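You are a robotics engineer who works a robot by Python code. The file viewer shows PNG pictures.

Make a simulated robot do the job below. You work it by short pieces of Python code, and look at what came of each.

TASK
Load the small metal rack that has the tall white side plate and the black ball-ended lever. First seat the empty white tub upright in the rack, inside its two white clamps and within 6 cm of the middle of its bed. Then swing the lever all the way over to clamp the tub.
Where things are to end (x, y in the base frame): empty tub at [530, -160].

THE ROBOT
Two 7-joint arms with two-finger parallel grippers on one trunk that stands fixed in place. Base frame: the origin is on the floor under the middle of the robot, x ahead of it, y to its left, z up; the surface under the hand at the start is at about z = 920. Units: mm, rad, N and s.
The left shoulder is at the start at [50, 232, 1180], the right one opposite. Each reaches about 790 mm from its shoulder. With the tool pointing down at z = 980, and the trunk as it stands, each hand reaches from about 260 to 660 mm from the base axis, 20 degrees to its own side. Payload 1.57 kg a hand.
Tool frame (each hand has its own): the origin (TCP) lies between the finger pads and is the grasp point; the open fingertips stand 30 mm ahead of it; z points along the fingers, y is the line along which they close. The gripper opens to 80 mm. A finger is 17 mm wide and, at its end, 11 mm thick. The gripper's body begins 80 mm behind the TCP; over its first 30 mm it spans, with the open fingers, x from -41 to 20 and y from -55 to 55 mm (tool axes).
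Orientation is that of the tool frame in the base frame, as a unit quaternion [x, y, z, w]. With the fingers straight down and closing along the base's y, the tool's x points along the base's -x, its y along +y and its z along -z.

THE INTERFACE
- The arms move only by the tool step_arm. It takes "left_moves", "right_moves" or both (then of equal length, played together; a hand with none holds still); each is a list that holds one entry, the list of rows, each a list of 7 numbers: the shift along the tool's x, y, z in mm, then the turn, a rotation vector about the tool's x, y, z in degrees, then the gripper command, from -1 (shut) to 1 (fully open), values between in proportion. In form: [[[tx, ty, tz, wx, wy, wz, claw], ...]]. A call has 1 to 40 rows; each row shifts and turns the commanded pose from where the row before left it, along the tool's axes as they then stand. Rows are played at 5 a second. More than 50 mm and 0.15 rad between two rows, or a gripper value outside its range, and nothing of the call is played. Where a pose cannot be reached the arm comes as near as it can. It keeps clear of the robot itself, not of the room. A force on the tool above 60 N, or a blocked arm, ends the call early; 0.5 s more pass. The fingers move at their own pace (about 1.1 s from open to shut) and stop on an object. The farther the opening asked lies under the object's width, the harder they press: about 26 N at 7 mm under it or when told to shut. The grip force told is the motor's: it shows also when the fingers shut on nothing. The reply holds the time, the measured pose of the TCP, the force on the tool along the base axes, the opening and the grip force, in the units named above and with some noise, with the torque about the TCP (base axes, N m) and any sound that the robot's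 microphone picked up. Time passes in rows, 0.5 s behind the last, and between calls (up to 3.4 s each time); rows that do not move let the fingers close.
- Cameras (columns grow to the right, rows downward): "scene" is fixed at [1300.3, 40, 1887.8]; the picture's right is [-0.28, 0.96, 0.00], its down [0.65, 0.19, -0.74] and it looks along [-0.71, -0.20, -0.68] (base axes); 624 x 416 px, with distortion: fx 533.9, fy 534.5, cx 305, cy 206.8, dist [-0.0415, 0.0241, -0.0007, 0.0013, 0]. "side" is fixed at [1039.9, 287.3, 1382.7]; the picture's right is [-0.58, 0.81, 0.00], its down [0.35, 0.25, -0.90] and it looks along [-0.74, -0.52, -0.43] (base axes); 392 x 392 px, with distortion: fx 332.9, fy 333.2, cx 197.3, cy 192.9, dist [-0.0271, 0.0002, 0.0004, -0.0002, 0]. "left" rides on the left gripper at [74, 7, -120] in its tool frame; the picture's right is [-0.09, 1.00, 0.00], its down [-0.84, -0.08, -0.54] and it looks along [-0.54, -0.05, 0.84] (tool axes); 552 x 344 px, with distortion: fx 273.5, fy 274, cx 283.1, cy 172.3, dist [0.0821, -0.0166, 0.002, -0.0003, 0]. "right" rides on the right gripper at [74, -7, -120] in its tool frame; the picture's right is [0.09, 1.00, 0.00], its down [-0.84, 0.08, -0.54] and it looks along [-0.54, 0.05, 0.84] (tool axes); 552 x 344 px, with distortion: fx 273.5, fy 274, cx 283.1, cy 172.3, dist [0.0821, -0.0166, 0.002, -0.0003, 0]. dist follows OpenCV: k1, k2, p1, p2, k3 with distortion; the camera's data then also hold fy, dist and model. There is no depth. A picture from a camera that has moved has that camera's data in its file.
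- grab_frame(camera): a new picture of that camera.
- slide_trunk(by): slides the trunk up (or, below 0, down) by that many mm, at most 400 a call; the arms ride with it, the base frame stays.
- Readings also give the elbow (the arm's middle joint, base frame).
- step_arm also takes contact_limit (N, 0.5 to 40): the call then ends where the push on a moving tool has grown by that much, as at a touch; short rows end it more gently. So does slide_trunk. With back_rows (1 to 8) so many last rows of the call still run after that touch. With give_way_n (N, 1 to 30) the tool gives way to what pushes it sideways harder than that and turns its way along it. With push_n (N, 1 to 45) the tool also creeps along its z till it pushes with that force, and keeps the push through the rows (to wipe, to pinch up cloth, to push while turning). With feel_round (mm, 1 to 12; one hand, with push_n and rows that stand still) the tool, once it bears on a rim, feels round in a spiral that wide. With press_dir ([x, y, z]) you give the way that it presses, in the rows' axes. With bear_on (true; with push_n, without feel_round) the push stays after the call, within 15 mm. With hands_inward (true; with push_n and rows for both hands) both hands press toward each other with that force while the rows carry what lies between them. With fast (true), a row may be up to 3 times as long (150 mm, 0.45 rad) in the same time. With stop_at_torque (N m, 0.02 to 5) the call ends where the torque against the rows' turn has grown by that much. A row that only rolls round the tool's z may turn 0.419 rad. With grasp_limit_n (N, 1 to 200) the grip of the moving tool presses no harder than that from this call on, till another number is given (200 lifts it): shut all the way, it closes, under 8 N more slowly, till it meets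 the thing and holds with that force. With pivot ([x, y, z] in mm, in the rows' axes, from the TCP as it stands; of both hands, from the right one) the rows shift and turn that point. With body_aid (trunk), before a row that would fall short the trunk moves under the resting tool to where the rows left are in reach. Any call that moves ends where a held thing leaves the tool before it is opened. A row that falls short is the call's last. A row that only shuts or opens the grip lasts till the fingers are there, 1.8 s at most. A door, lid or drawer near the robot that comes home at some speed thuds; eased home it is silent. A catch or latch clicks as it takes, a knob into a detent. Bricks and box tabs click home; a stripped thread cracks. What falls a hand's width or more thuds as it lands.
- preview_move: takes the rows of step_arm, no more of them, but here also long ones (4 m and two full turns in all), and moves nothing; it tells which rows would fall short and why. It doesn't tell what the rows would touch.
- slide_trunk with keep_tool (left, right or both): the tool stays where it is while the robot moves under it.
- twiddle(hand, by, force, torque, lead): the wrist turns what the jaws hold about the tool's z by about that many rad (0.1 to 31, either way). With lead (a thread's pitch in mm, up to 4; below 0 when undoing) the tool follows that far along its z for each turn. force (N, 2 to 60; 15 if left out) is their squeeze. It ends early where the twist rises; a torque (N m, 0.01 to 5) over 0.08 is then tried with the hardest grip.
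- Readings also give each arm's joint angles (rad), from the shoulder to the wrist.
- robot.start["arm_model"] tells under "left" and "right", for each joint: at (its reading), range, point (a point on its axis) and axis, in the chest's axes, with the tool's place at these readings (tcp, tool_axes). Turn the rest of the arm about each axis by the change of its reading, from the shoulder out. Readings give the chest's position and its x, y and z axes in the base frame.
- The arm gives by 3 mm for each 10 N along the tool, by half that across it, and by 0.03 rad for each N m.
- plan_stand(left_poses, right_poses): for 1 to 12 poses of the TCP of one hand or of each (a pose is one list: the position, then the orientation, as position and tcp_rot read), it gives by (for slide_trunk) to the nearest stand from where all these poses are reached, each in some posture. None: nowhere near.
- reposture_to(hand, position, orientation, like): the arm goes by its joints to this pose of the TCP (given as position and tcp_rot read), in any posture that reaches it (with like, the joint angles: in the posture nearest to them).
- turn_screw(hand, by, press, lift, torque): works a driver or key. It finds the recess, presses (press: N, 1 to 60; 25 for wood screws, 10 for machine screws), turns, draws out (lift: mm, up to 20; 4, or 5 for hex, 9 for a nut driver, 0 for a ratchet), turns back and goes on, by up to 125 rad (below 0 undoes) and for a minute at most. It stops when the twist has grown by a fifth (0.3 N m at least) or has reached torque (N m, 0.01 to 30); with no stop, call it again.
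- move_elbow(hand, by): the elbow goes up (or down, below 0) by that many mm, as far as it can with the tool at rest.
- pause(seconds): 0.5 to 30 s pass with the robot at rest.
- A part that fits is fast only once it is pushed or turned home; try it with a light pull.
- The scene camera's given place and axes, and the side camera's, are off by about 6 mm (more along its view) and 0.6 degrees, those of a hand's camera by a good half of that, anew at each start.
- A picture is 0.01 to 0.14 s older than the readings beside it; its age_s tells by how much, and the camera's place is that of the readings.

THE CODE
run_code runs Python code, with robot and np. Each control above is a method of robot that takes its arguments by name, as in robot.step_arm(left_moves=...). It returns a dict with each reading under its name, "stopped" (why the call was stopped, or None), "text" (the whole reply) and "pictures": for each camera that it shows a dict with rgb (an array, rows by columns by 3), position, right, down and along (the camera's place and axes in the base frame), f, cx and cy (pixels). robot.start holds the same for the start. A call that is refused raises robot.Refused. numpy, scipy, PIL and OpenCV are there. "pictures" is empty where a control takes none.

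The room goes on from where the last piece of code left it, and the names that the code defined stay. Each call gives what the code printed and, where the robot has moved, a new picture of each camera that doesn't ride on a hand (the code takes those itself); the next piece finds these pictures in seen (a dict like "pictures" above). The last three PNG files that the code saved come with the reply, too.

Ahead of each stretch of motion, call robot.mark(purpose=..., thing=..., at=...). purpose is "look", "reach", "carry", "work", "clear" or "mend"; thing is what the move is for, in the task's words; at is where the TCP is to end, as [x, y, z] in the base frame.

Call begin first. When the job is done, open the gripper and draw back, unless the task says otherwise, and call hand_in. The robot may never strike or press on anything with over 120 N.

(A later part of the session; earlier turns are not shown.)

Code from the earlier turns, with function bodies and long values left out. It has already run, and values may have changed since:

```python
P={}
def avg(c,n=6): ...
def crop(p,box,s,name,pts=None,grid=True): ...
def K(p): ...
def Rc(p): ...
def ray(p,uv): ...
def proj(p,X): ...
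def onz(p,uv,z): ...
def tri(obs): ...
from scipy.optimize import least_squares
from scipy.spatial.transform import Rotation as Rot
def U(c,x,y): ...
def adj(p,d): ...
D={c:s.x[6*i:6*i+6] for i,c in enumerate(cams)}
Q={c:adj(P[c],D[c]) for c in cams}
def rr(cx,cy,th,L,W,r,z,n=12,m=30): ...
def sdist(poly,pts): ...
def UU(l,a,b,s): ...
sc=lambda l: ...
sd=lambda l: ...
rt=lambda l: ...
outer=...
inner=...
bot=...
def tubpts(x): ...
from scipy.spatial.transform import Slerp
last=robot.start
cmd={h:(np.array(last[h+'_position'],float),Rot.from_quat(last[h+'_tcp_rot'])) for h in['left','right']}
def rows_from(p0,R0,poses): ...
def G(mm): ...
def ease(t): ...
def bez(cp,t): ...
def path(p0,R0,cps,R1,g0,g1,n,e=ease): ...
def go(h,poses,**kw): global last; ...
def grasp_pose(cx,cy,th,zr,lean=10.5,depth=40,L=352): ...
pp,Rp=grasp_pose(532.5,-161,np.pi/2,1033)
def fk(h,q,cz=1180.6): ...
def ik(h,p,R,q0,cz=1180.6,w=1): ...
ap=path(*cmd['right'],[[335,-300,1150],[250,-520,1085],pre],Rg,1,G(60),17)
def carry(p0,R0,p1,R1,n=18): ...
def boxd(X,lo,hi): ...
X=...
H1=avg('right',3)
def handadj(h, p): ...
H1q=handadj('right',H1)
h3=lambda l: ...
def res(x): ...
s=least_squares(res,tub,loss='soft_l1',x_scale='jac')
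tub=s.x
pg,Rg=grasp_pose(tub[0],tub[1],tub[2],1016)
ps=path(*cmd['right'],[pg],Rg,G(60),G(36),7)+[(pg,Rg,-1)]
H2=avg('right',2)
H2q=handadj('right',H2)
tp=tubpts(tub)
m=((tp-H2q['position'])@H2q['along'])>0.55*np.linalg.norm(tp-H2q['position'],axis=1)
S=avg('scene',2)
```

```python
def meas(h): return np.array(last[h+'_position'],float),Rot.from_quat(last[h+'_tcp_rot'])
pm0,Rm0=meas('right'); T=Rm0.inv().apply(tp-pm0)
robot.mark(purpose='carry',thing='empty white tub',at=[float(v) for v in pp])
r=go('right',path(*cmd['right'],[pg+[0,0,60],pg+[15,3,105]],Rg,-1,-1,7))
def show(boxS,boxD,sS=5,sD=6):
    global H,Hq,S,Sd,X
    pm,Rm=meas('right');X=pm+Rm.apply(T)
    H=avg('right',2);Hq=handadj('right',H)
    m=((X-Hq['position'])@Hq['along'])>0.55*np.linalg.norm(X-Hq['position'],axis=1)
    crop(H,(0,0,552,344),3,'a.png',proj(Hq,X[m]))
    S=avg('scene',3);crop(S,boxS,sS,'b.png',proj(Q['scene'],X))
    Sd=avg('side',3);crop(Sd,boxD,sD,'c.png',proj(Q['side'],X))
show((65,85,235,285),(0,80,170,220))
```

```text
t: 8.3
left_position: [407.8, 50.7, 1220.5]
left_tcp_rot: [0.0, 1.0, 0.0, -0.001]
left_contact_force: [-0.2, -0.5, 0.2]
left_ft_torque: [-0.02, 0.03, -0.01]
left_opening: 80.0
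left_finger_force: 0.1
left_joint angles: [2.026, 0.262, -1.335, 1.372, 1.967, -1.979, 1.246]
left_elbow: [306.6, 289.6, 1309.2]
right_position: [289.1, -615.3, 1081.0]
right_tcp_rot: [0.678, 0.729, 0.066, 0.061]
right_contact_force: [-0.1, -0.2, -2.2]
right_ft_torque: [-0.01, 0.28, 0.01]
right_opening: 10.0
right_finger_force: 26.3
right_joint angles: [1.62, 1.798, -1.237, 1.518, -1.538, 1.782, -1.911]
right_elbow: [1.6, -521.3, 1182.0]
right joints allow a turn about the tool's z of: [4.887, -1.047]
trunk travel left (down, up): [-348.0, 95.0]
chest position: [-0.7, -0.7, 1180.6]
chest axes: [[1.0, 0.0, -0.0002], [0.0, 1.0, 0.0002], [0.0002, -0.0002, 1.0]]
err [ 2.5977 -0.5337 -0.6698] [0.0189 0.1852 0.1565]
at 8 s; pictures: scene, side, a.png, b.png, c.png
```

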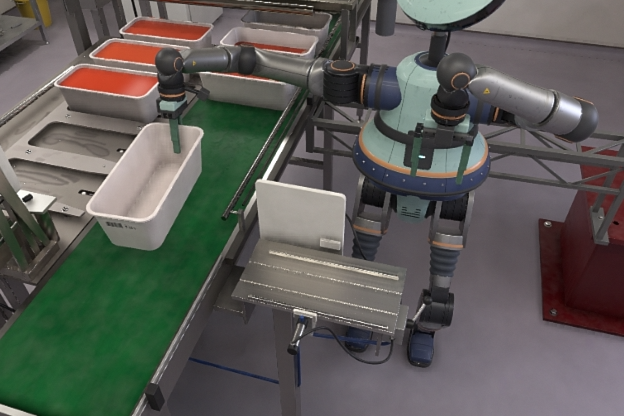

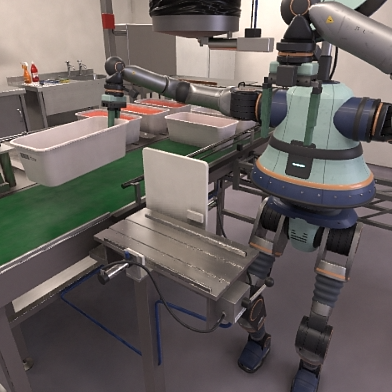

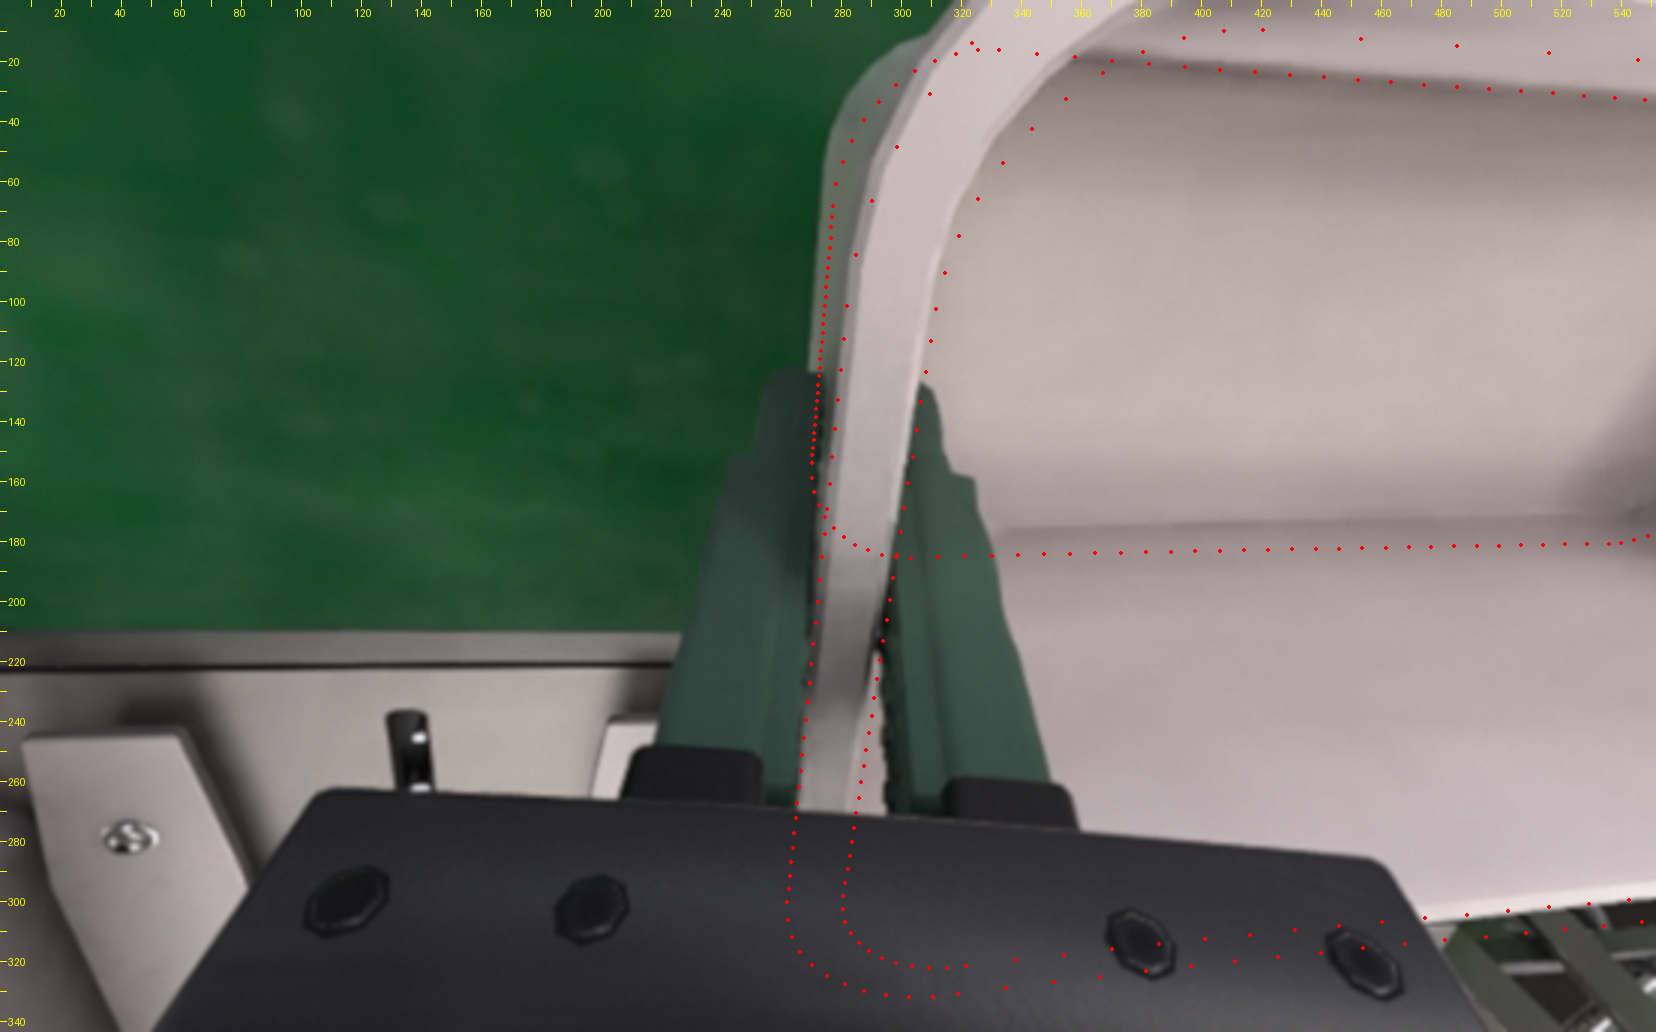

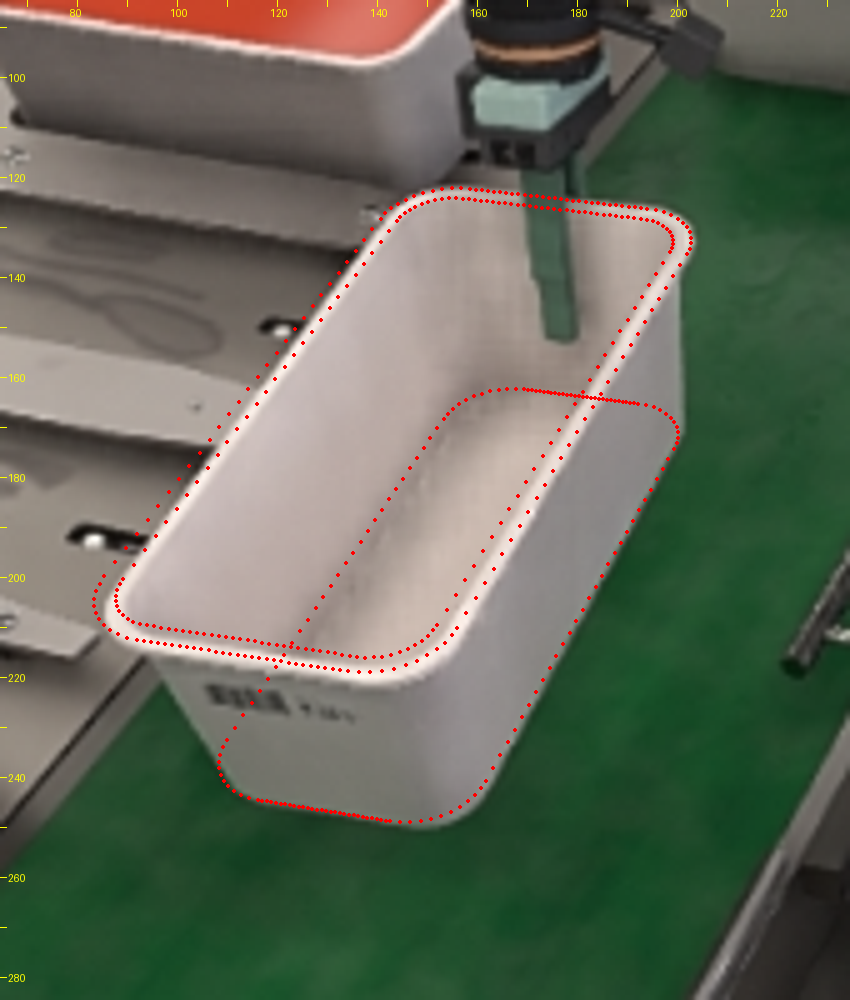

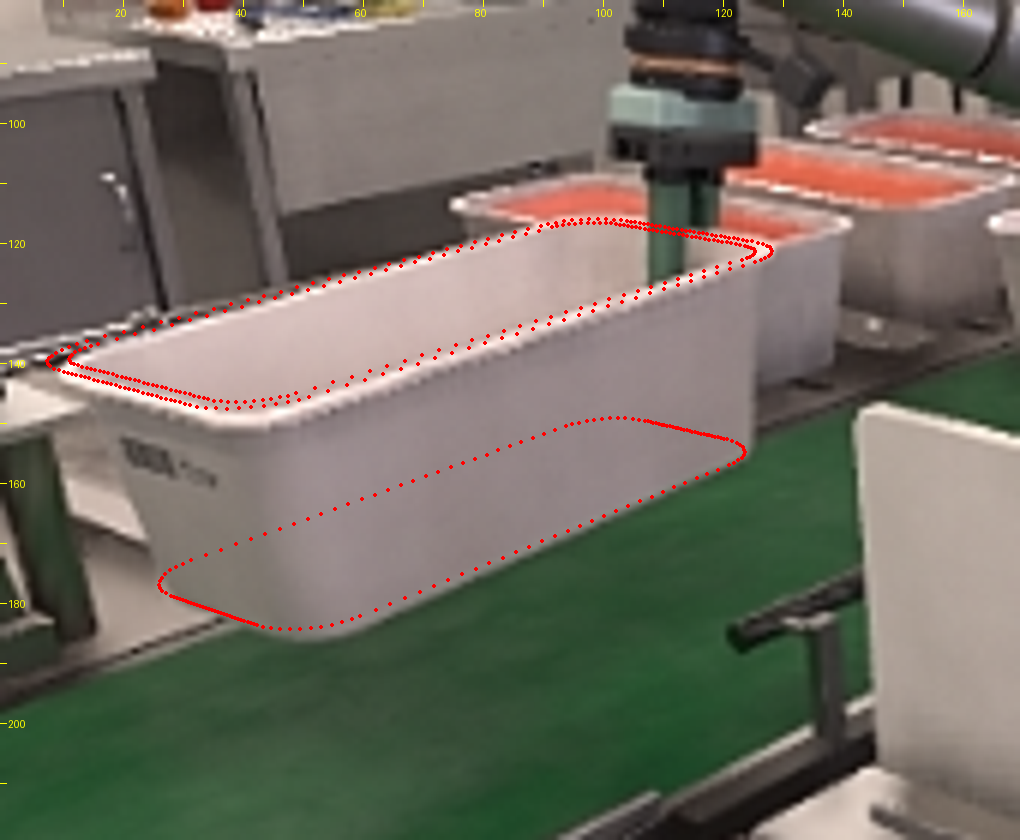

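```python
pp,Rp=grasp_pose(532.5,-162,np.radians(89.6),1032,lean=11.6)
p0,R0=cmd['right']
sl=Slerp([0,1],Rot.concatenate([R0,Rp]));ca=[];n=22
for i in range(1,n+1):
    e=ease(min(1,i/19))
    p=bez([p0,[400,-595,1100],[525,-485,1100],pp+[0,0,85]],e)
    p[2]-=57*ease(np.clip((i-15)/7,0,1))
    ca.append((p,sl(e),-1))
for p,R,g in ca:
    X=p+R.apply(T);print(p.round(),round(boxd(X,[403,-352,850],[418,-133,1105])),round(boxd(X,[-500,-452,900],[418,-410,970])),round(boxd(X,[630,-192,900],[740,-138,978])),X[:,2].min().round(),round(boxd(p+R.apply([[74,-7,-120]]),[403,-352,850],[418,-133,1105])))
pv=robot.preview_move(right_moves=[rows_from(p0,R0,ca)])['text'];print(pv)
if 'every row' in pv:
    r=go('right',ca)
    show((220,130,440,350),(75,110,285,320),6,6)
```

```text
[ 289. -614. 1082.] 168 93 339 1006.0 259
[ 297. -613. 1083.] 162 88 327 1007.0 257
[ 309. -610. 1085.] 153 81 308 1009.0 252
[ 326. -605. 1087.] 141 73 283 1011.0 245
[ 345. -597. 1089.] 127 65 252 1013.0 237
[ 367. -586. 1092.] 112 58 217 1015.0 227
[ 391. -572. 1093.] 97 54 179 1017.0 215
[ 415. -555. 1094.] 82 51 138 1018.0 201
[ 438. -534. 1095.] 69 50 98 1019.0 187
[ 460. -510. 1095.] 58 50 63 1019.0 172
[ 479. -485. 1094.] 49 53 45 1018.0 158
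[ 496. -457. 1092.] 43 57 43 1016.0 144
[ 509. -430. 1090.] 38 64 40 1014.0 130
[ 518. -403. 1087.] 34 75 37 1011.0 118
[ 525. -378. 1085.] 33 88 35 1009.0 109
[ 529. -357. 1079.] 32 99 32 1003.0 100
[ 530. -340. 1069.] 30 108 30 993.0 89
[ 531. -329. 1056.] 29 113 30 980.0 78
[ 531. -325. 1043.] 29 115 32 967.0 67
[ 531. -325. 1032.] 29 115 32 956.0 58
[ 531. -325. 1024.] 29 115 32 948.0 53
[ 531. -325. 1021.] 29 115 32 945.0 51
every row is in reach
t: 13.1
left_position: [407.7, 50.8, 1220.6]
left_tcp_rot: [0.0, 1.0, 0.0, -0.001]
left_contact_force: [0.1, 0.1, 0.7]
left_ft_torque: [0.01, 0.0, -0.01]
left_opening: 80.0
left_finger_force: 0.1
left_joint angles: [2.025, 0.264, -1.335, 1.375, 1.965, -1.977, 1.248]
left_elbow: [310.4, 290.5, 1310.9]
right_position: [531.1, -324.2, 1020.6]
right_tcp_rot: [0.003, 0.995, 0.099, 0.0]
right_contact_force: [0.1, -0.4, -1.3]
right_ft_torque: [-0.27, 0.02, -0.03]
right_opening: 10.0
right_finger_force: 26.7
right_joint angles: [1.494, 0.84, -1.272, 1.192, -1.518, 1.707, -2.773]
right_elbow: [264.0, -438.7, 1165.9]
right joints allow a turn about the tool's z of: [5.76, -0.175]
trunk travel left (down, up): [-348.0, 95.0]
chest position: [-0.8, -0.3, 1181.3]
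chest axes: [[1.0, 0.0, -0.0001], [0.0, 1.0, 0.0], [0.0001, 0.0, 1.0]]
err [-0.2589  1.2529 -0.217 ] [-0.2357  0.0356  0.058 ]
at 13 s; pictures: scene, side, a.png, b.png, c.png
```

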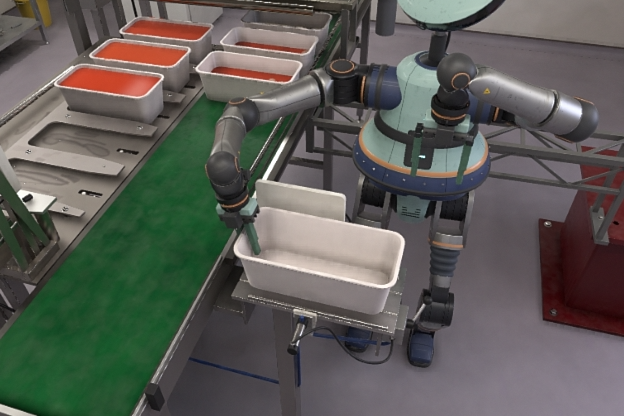

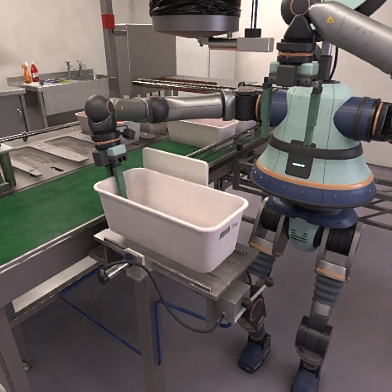

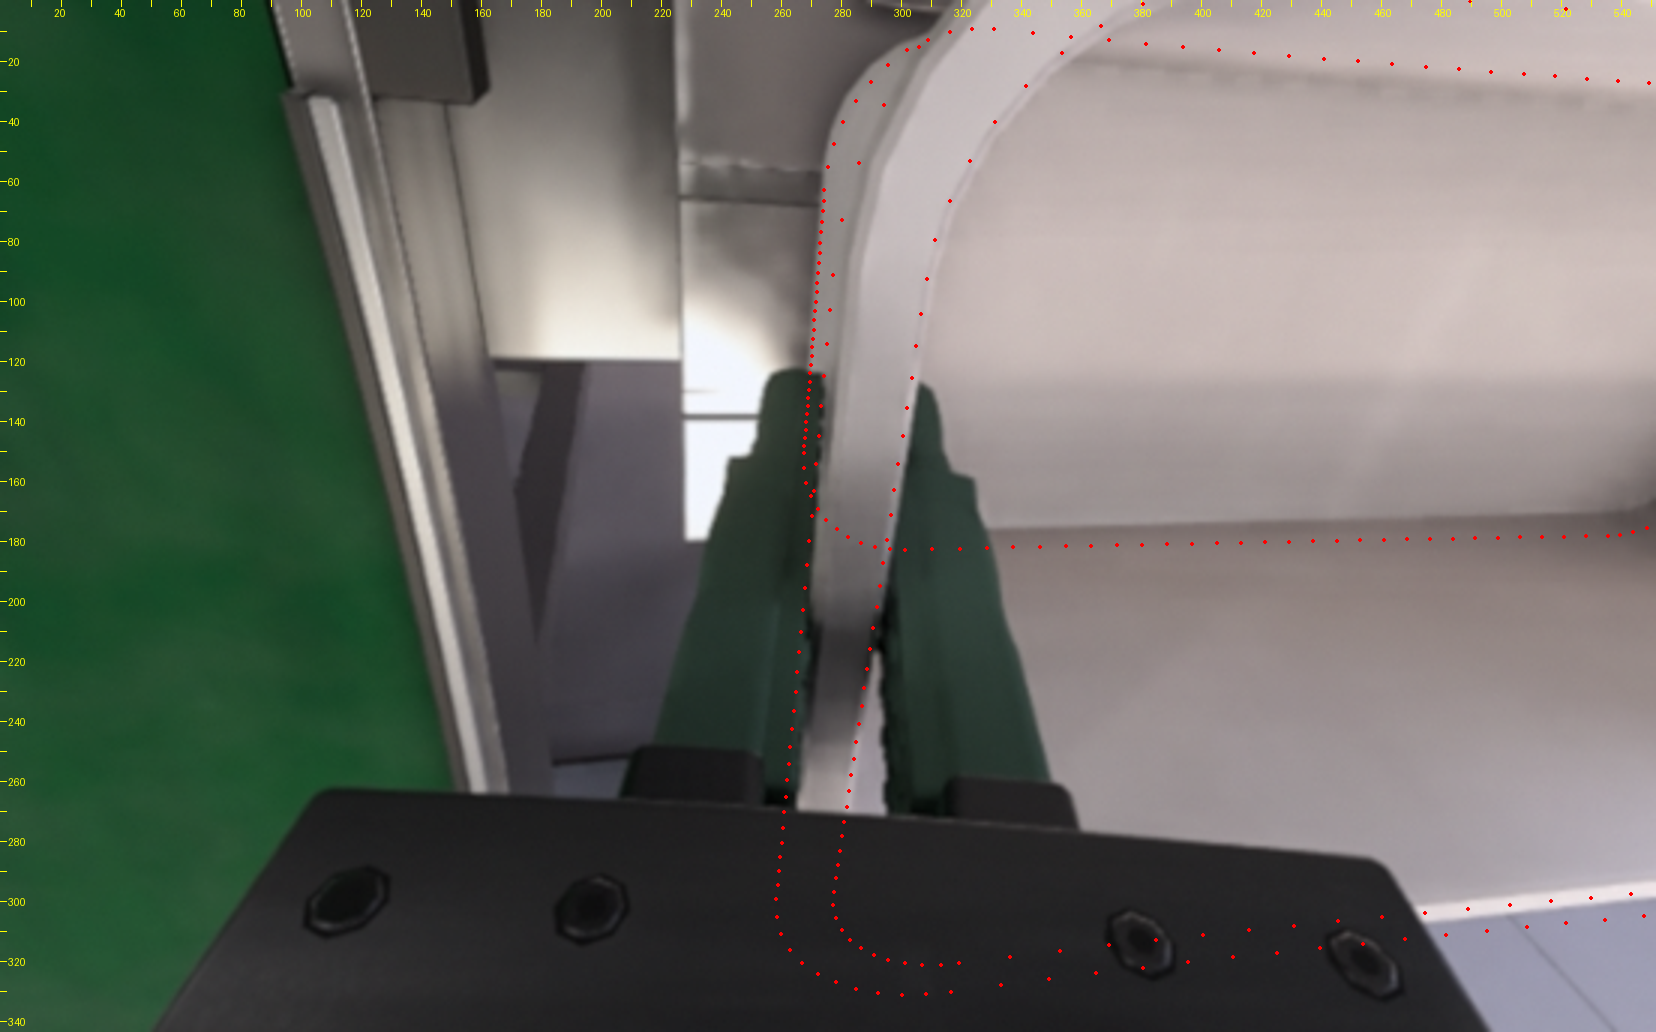

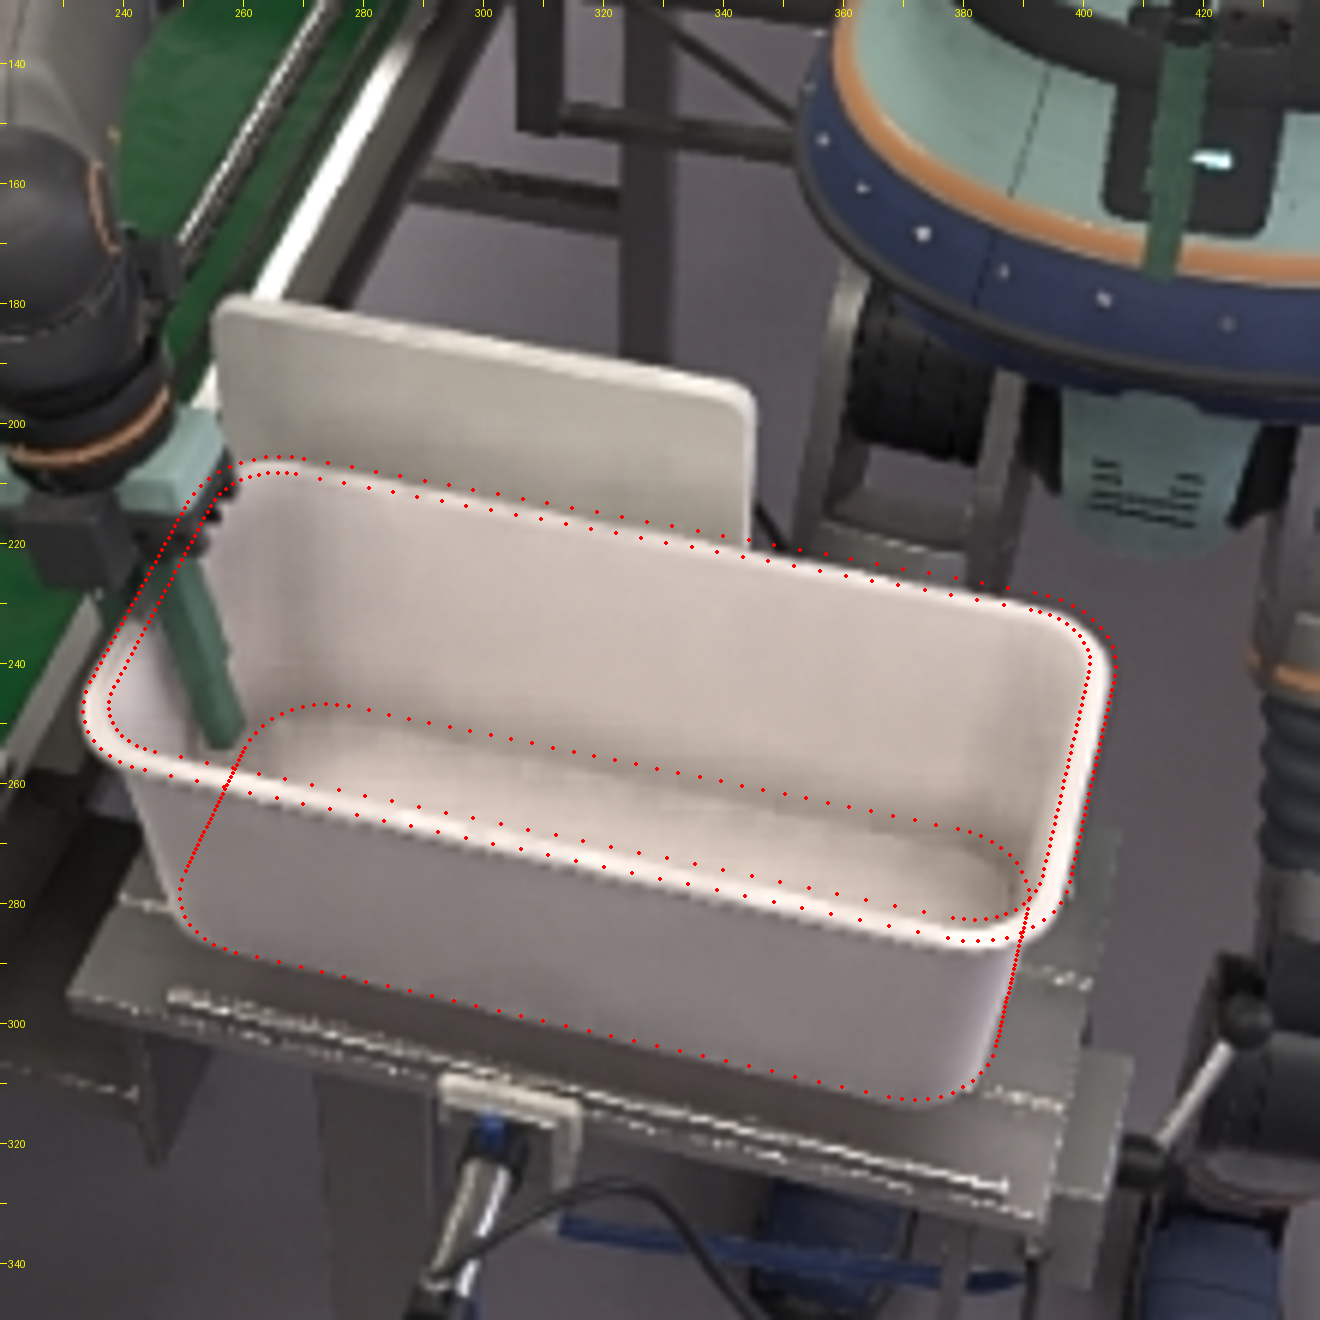

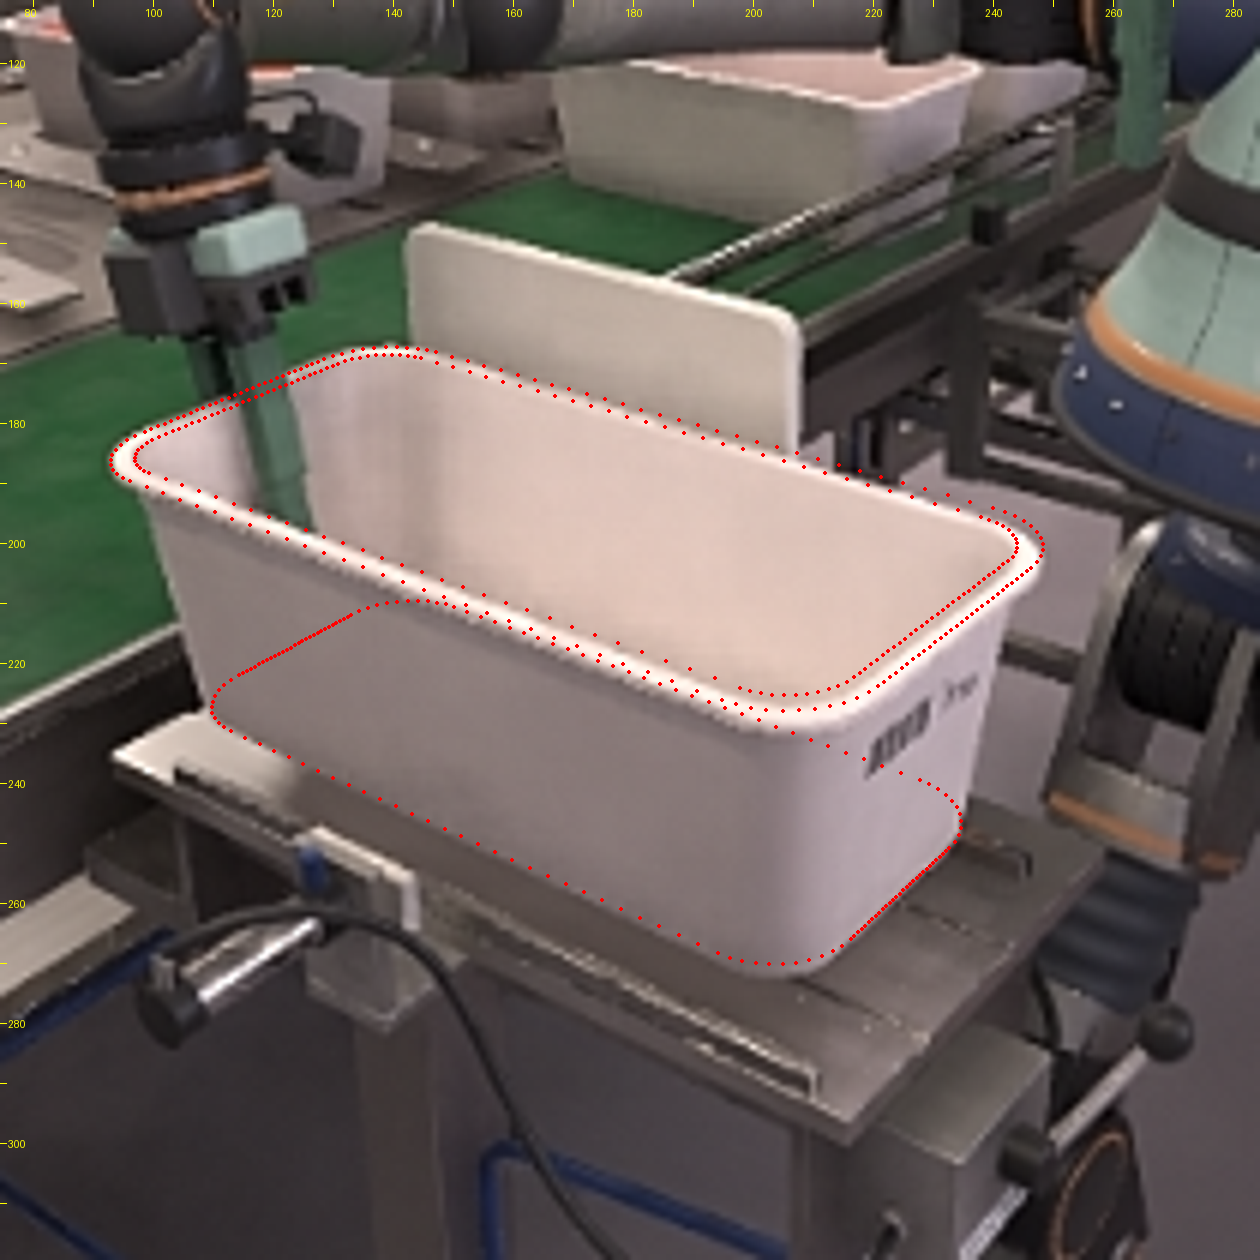

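```python
Lf=avg('left',3);Lq=handadj('left',Lf)
rails=np.array([[x,y,926] for x in(457,462,603,608) for y in np.linspace(-308,10,40)])
crop(Lf,(0,40,340,260),5,'a.png',proj(Lq,np.r_[X,rails]))
crop(P['left'],(200,60,330,200),9,'b.png',proj(Q['left'],rails))
n=len(X)//3;B=X[2*n:];print(B.min(0),B.max(0))
for uv in h3([(686,540),(684,415),(681,198),(681,160),(683,391)]):print(onz(Hq,uv,916.5))
```

```text
[ 464.9442 -317.6006  944.6284] [598.7466  -2.9799 950.0483]
[ 609.8645 -348.1349  916.5   ]
[ 566.1328 -348.011   916.5   ]
[ 507.0903 -347.3964  916.5   ]
[ 498.4893 -347.1466  916.5   ]
[ 558.6461 -348.1403  916.5   ]
at 13 s; pictures: a.png, b.png
```

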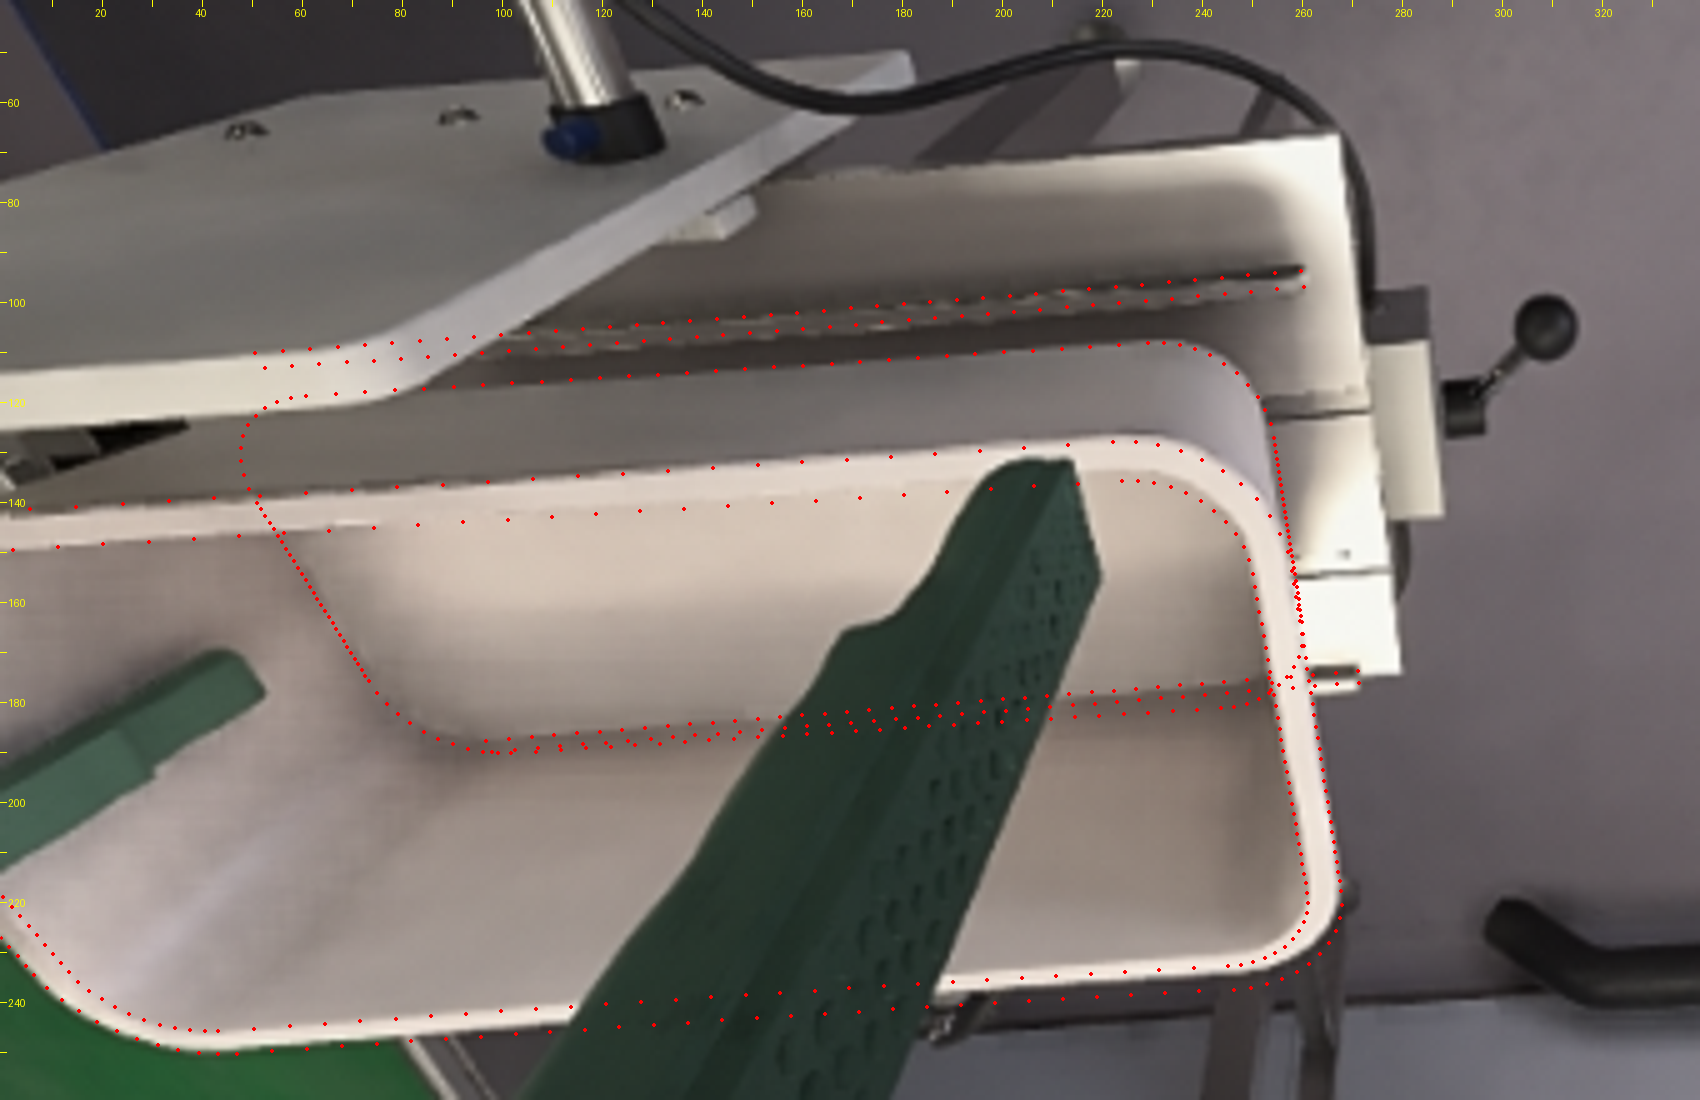

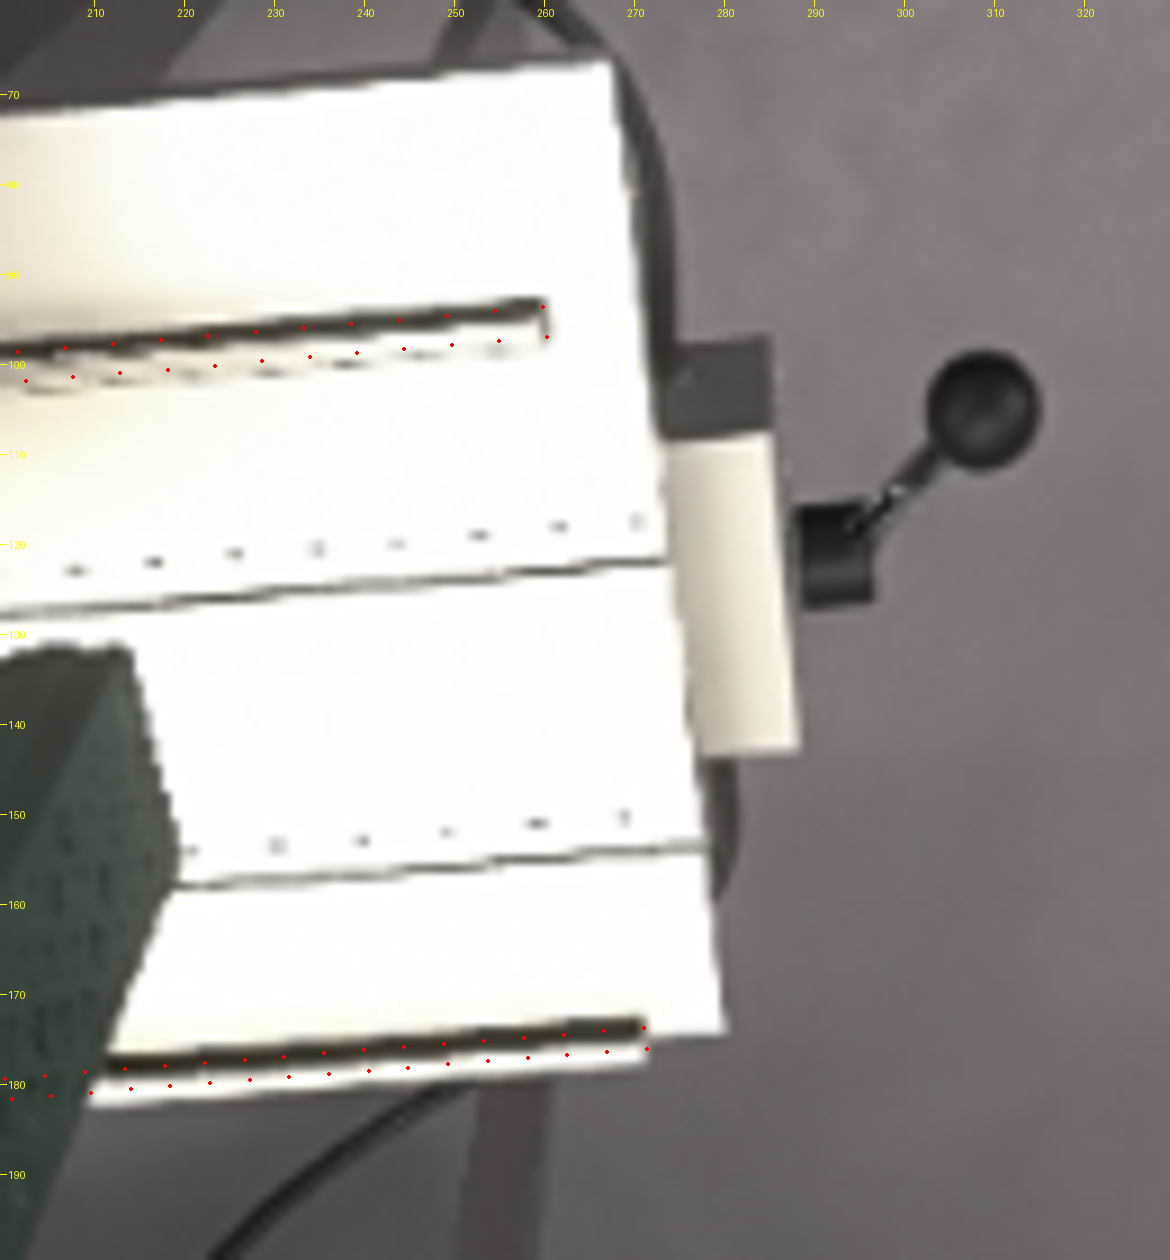

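```python
p0,R0=cmd['right']
ps=[(p0+[dx,0,-dz],R0,-1) for dx,dz in[(1,4),(2,9),(2.7,14),(2.7,19),(2.7,23),(2.7,26),(2.7,28),(2.7,29.5),(2.7,31)]]
r=go('right',ps,contact_limit=4)
show((220,130,440,350),(75,110,285,320),6,6)
Lf=avg('left',3);Lq=handadj('left',Lf)
crop(Lf,(0,40,340,260),5,'a.png',proj(Lq,X))
```

```text
t: 15.1
left_position: [407.7, 50.9, 1220.5]
left_tcp_rot: [0.0, 1.0, 0.0, -0.001]
left_contact_force: [0.3, -0.1, 0.2]
left_ft_torque: [-0.03, 0.03, 0.01]
left_opening: 80.0
left_finger_force: 0.0
left_joint angles: [2.025, 0.264, -1.335, 1.375, 1.965, -1.979, 1.248]
left_elbow: [308.1, 290.5, 1309.1]
right_position: [535.4, -325.4, 996.8]
right_tcp_rot: [0.003, 0.995, 0.099, 0.0]
right_contact_force: [0.7, -0.2, -1.0]
right_ft_torque: [-0.29, -0.01, 0.01]
right_opening: 10.0
right_finger_force: 25.7
right_joint angles: [1.454, 0.833, -1.279, 1.176, -1.532, 1.662, -2.793]
right_elbow: [264.2, -437.4, 1162.0]
right joints allow a turn about the tool's z of: [5.76, -0.175]
trunk travel left (down, up): [-349.0, 94.0]
chest position: [-0.8, -0.3, 1181.2]
chest axes: [[1.0, 0.0, -0.0001], [0.0, 1.0, 0.0], [0.0001, 0.0, 1.0]]
stopped in row 7 (right hand): the force on the tool changed by as much as was asked; the commanded pose now lies on the row's line, as far along as the tool got
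err [1.3411 0.0529 6.983 ] [-0.2357  0.0356  0.058 ]
at 15 s; pictures: scene, side, b.png, c.png, a.png
```

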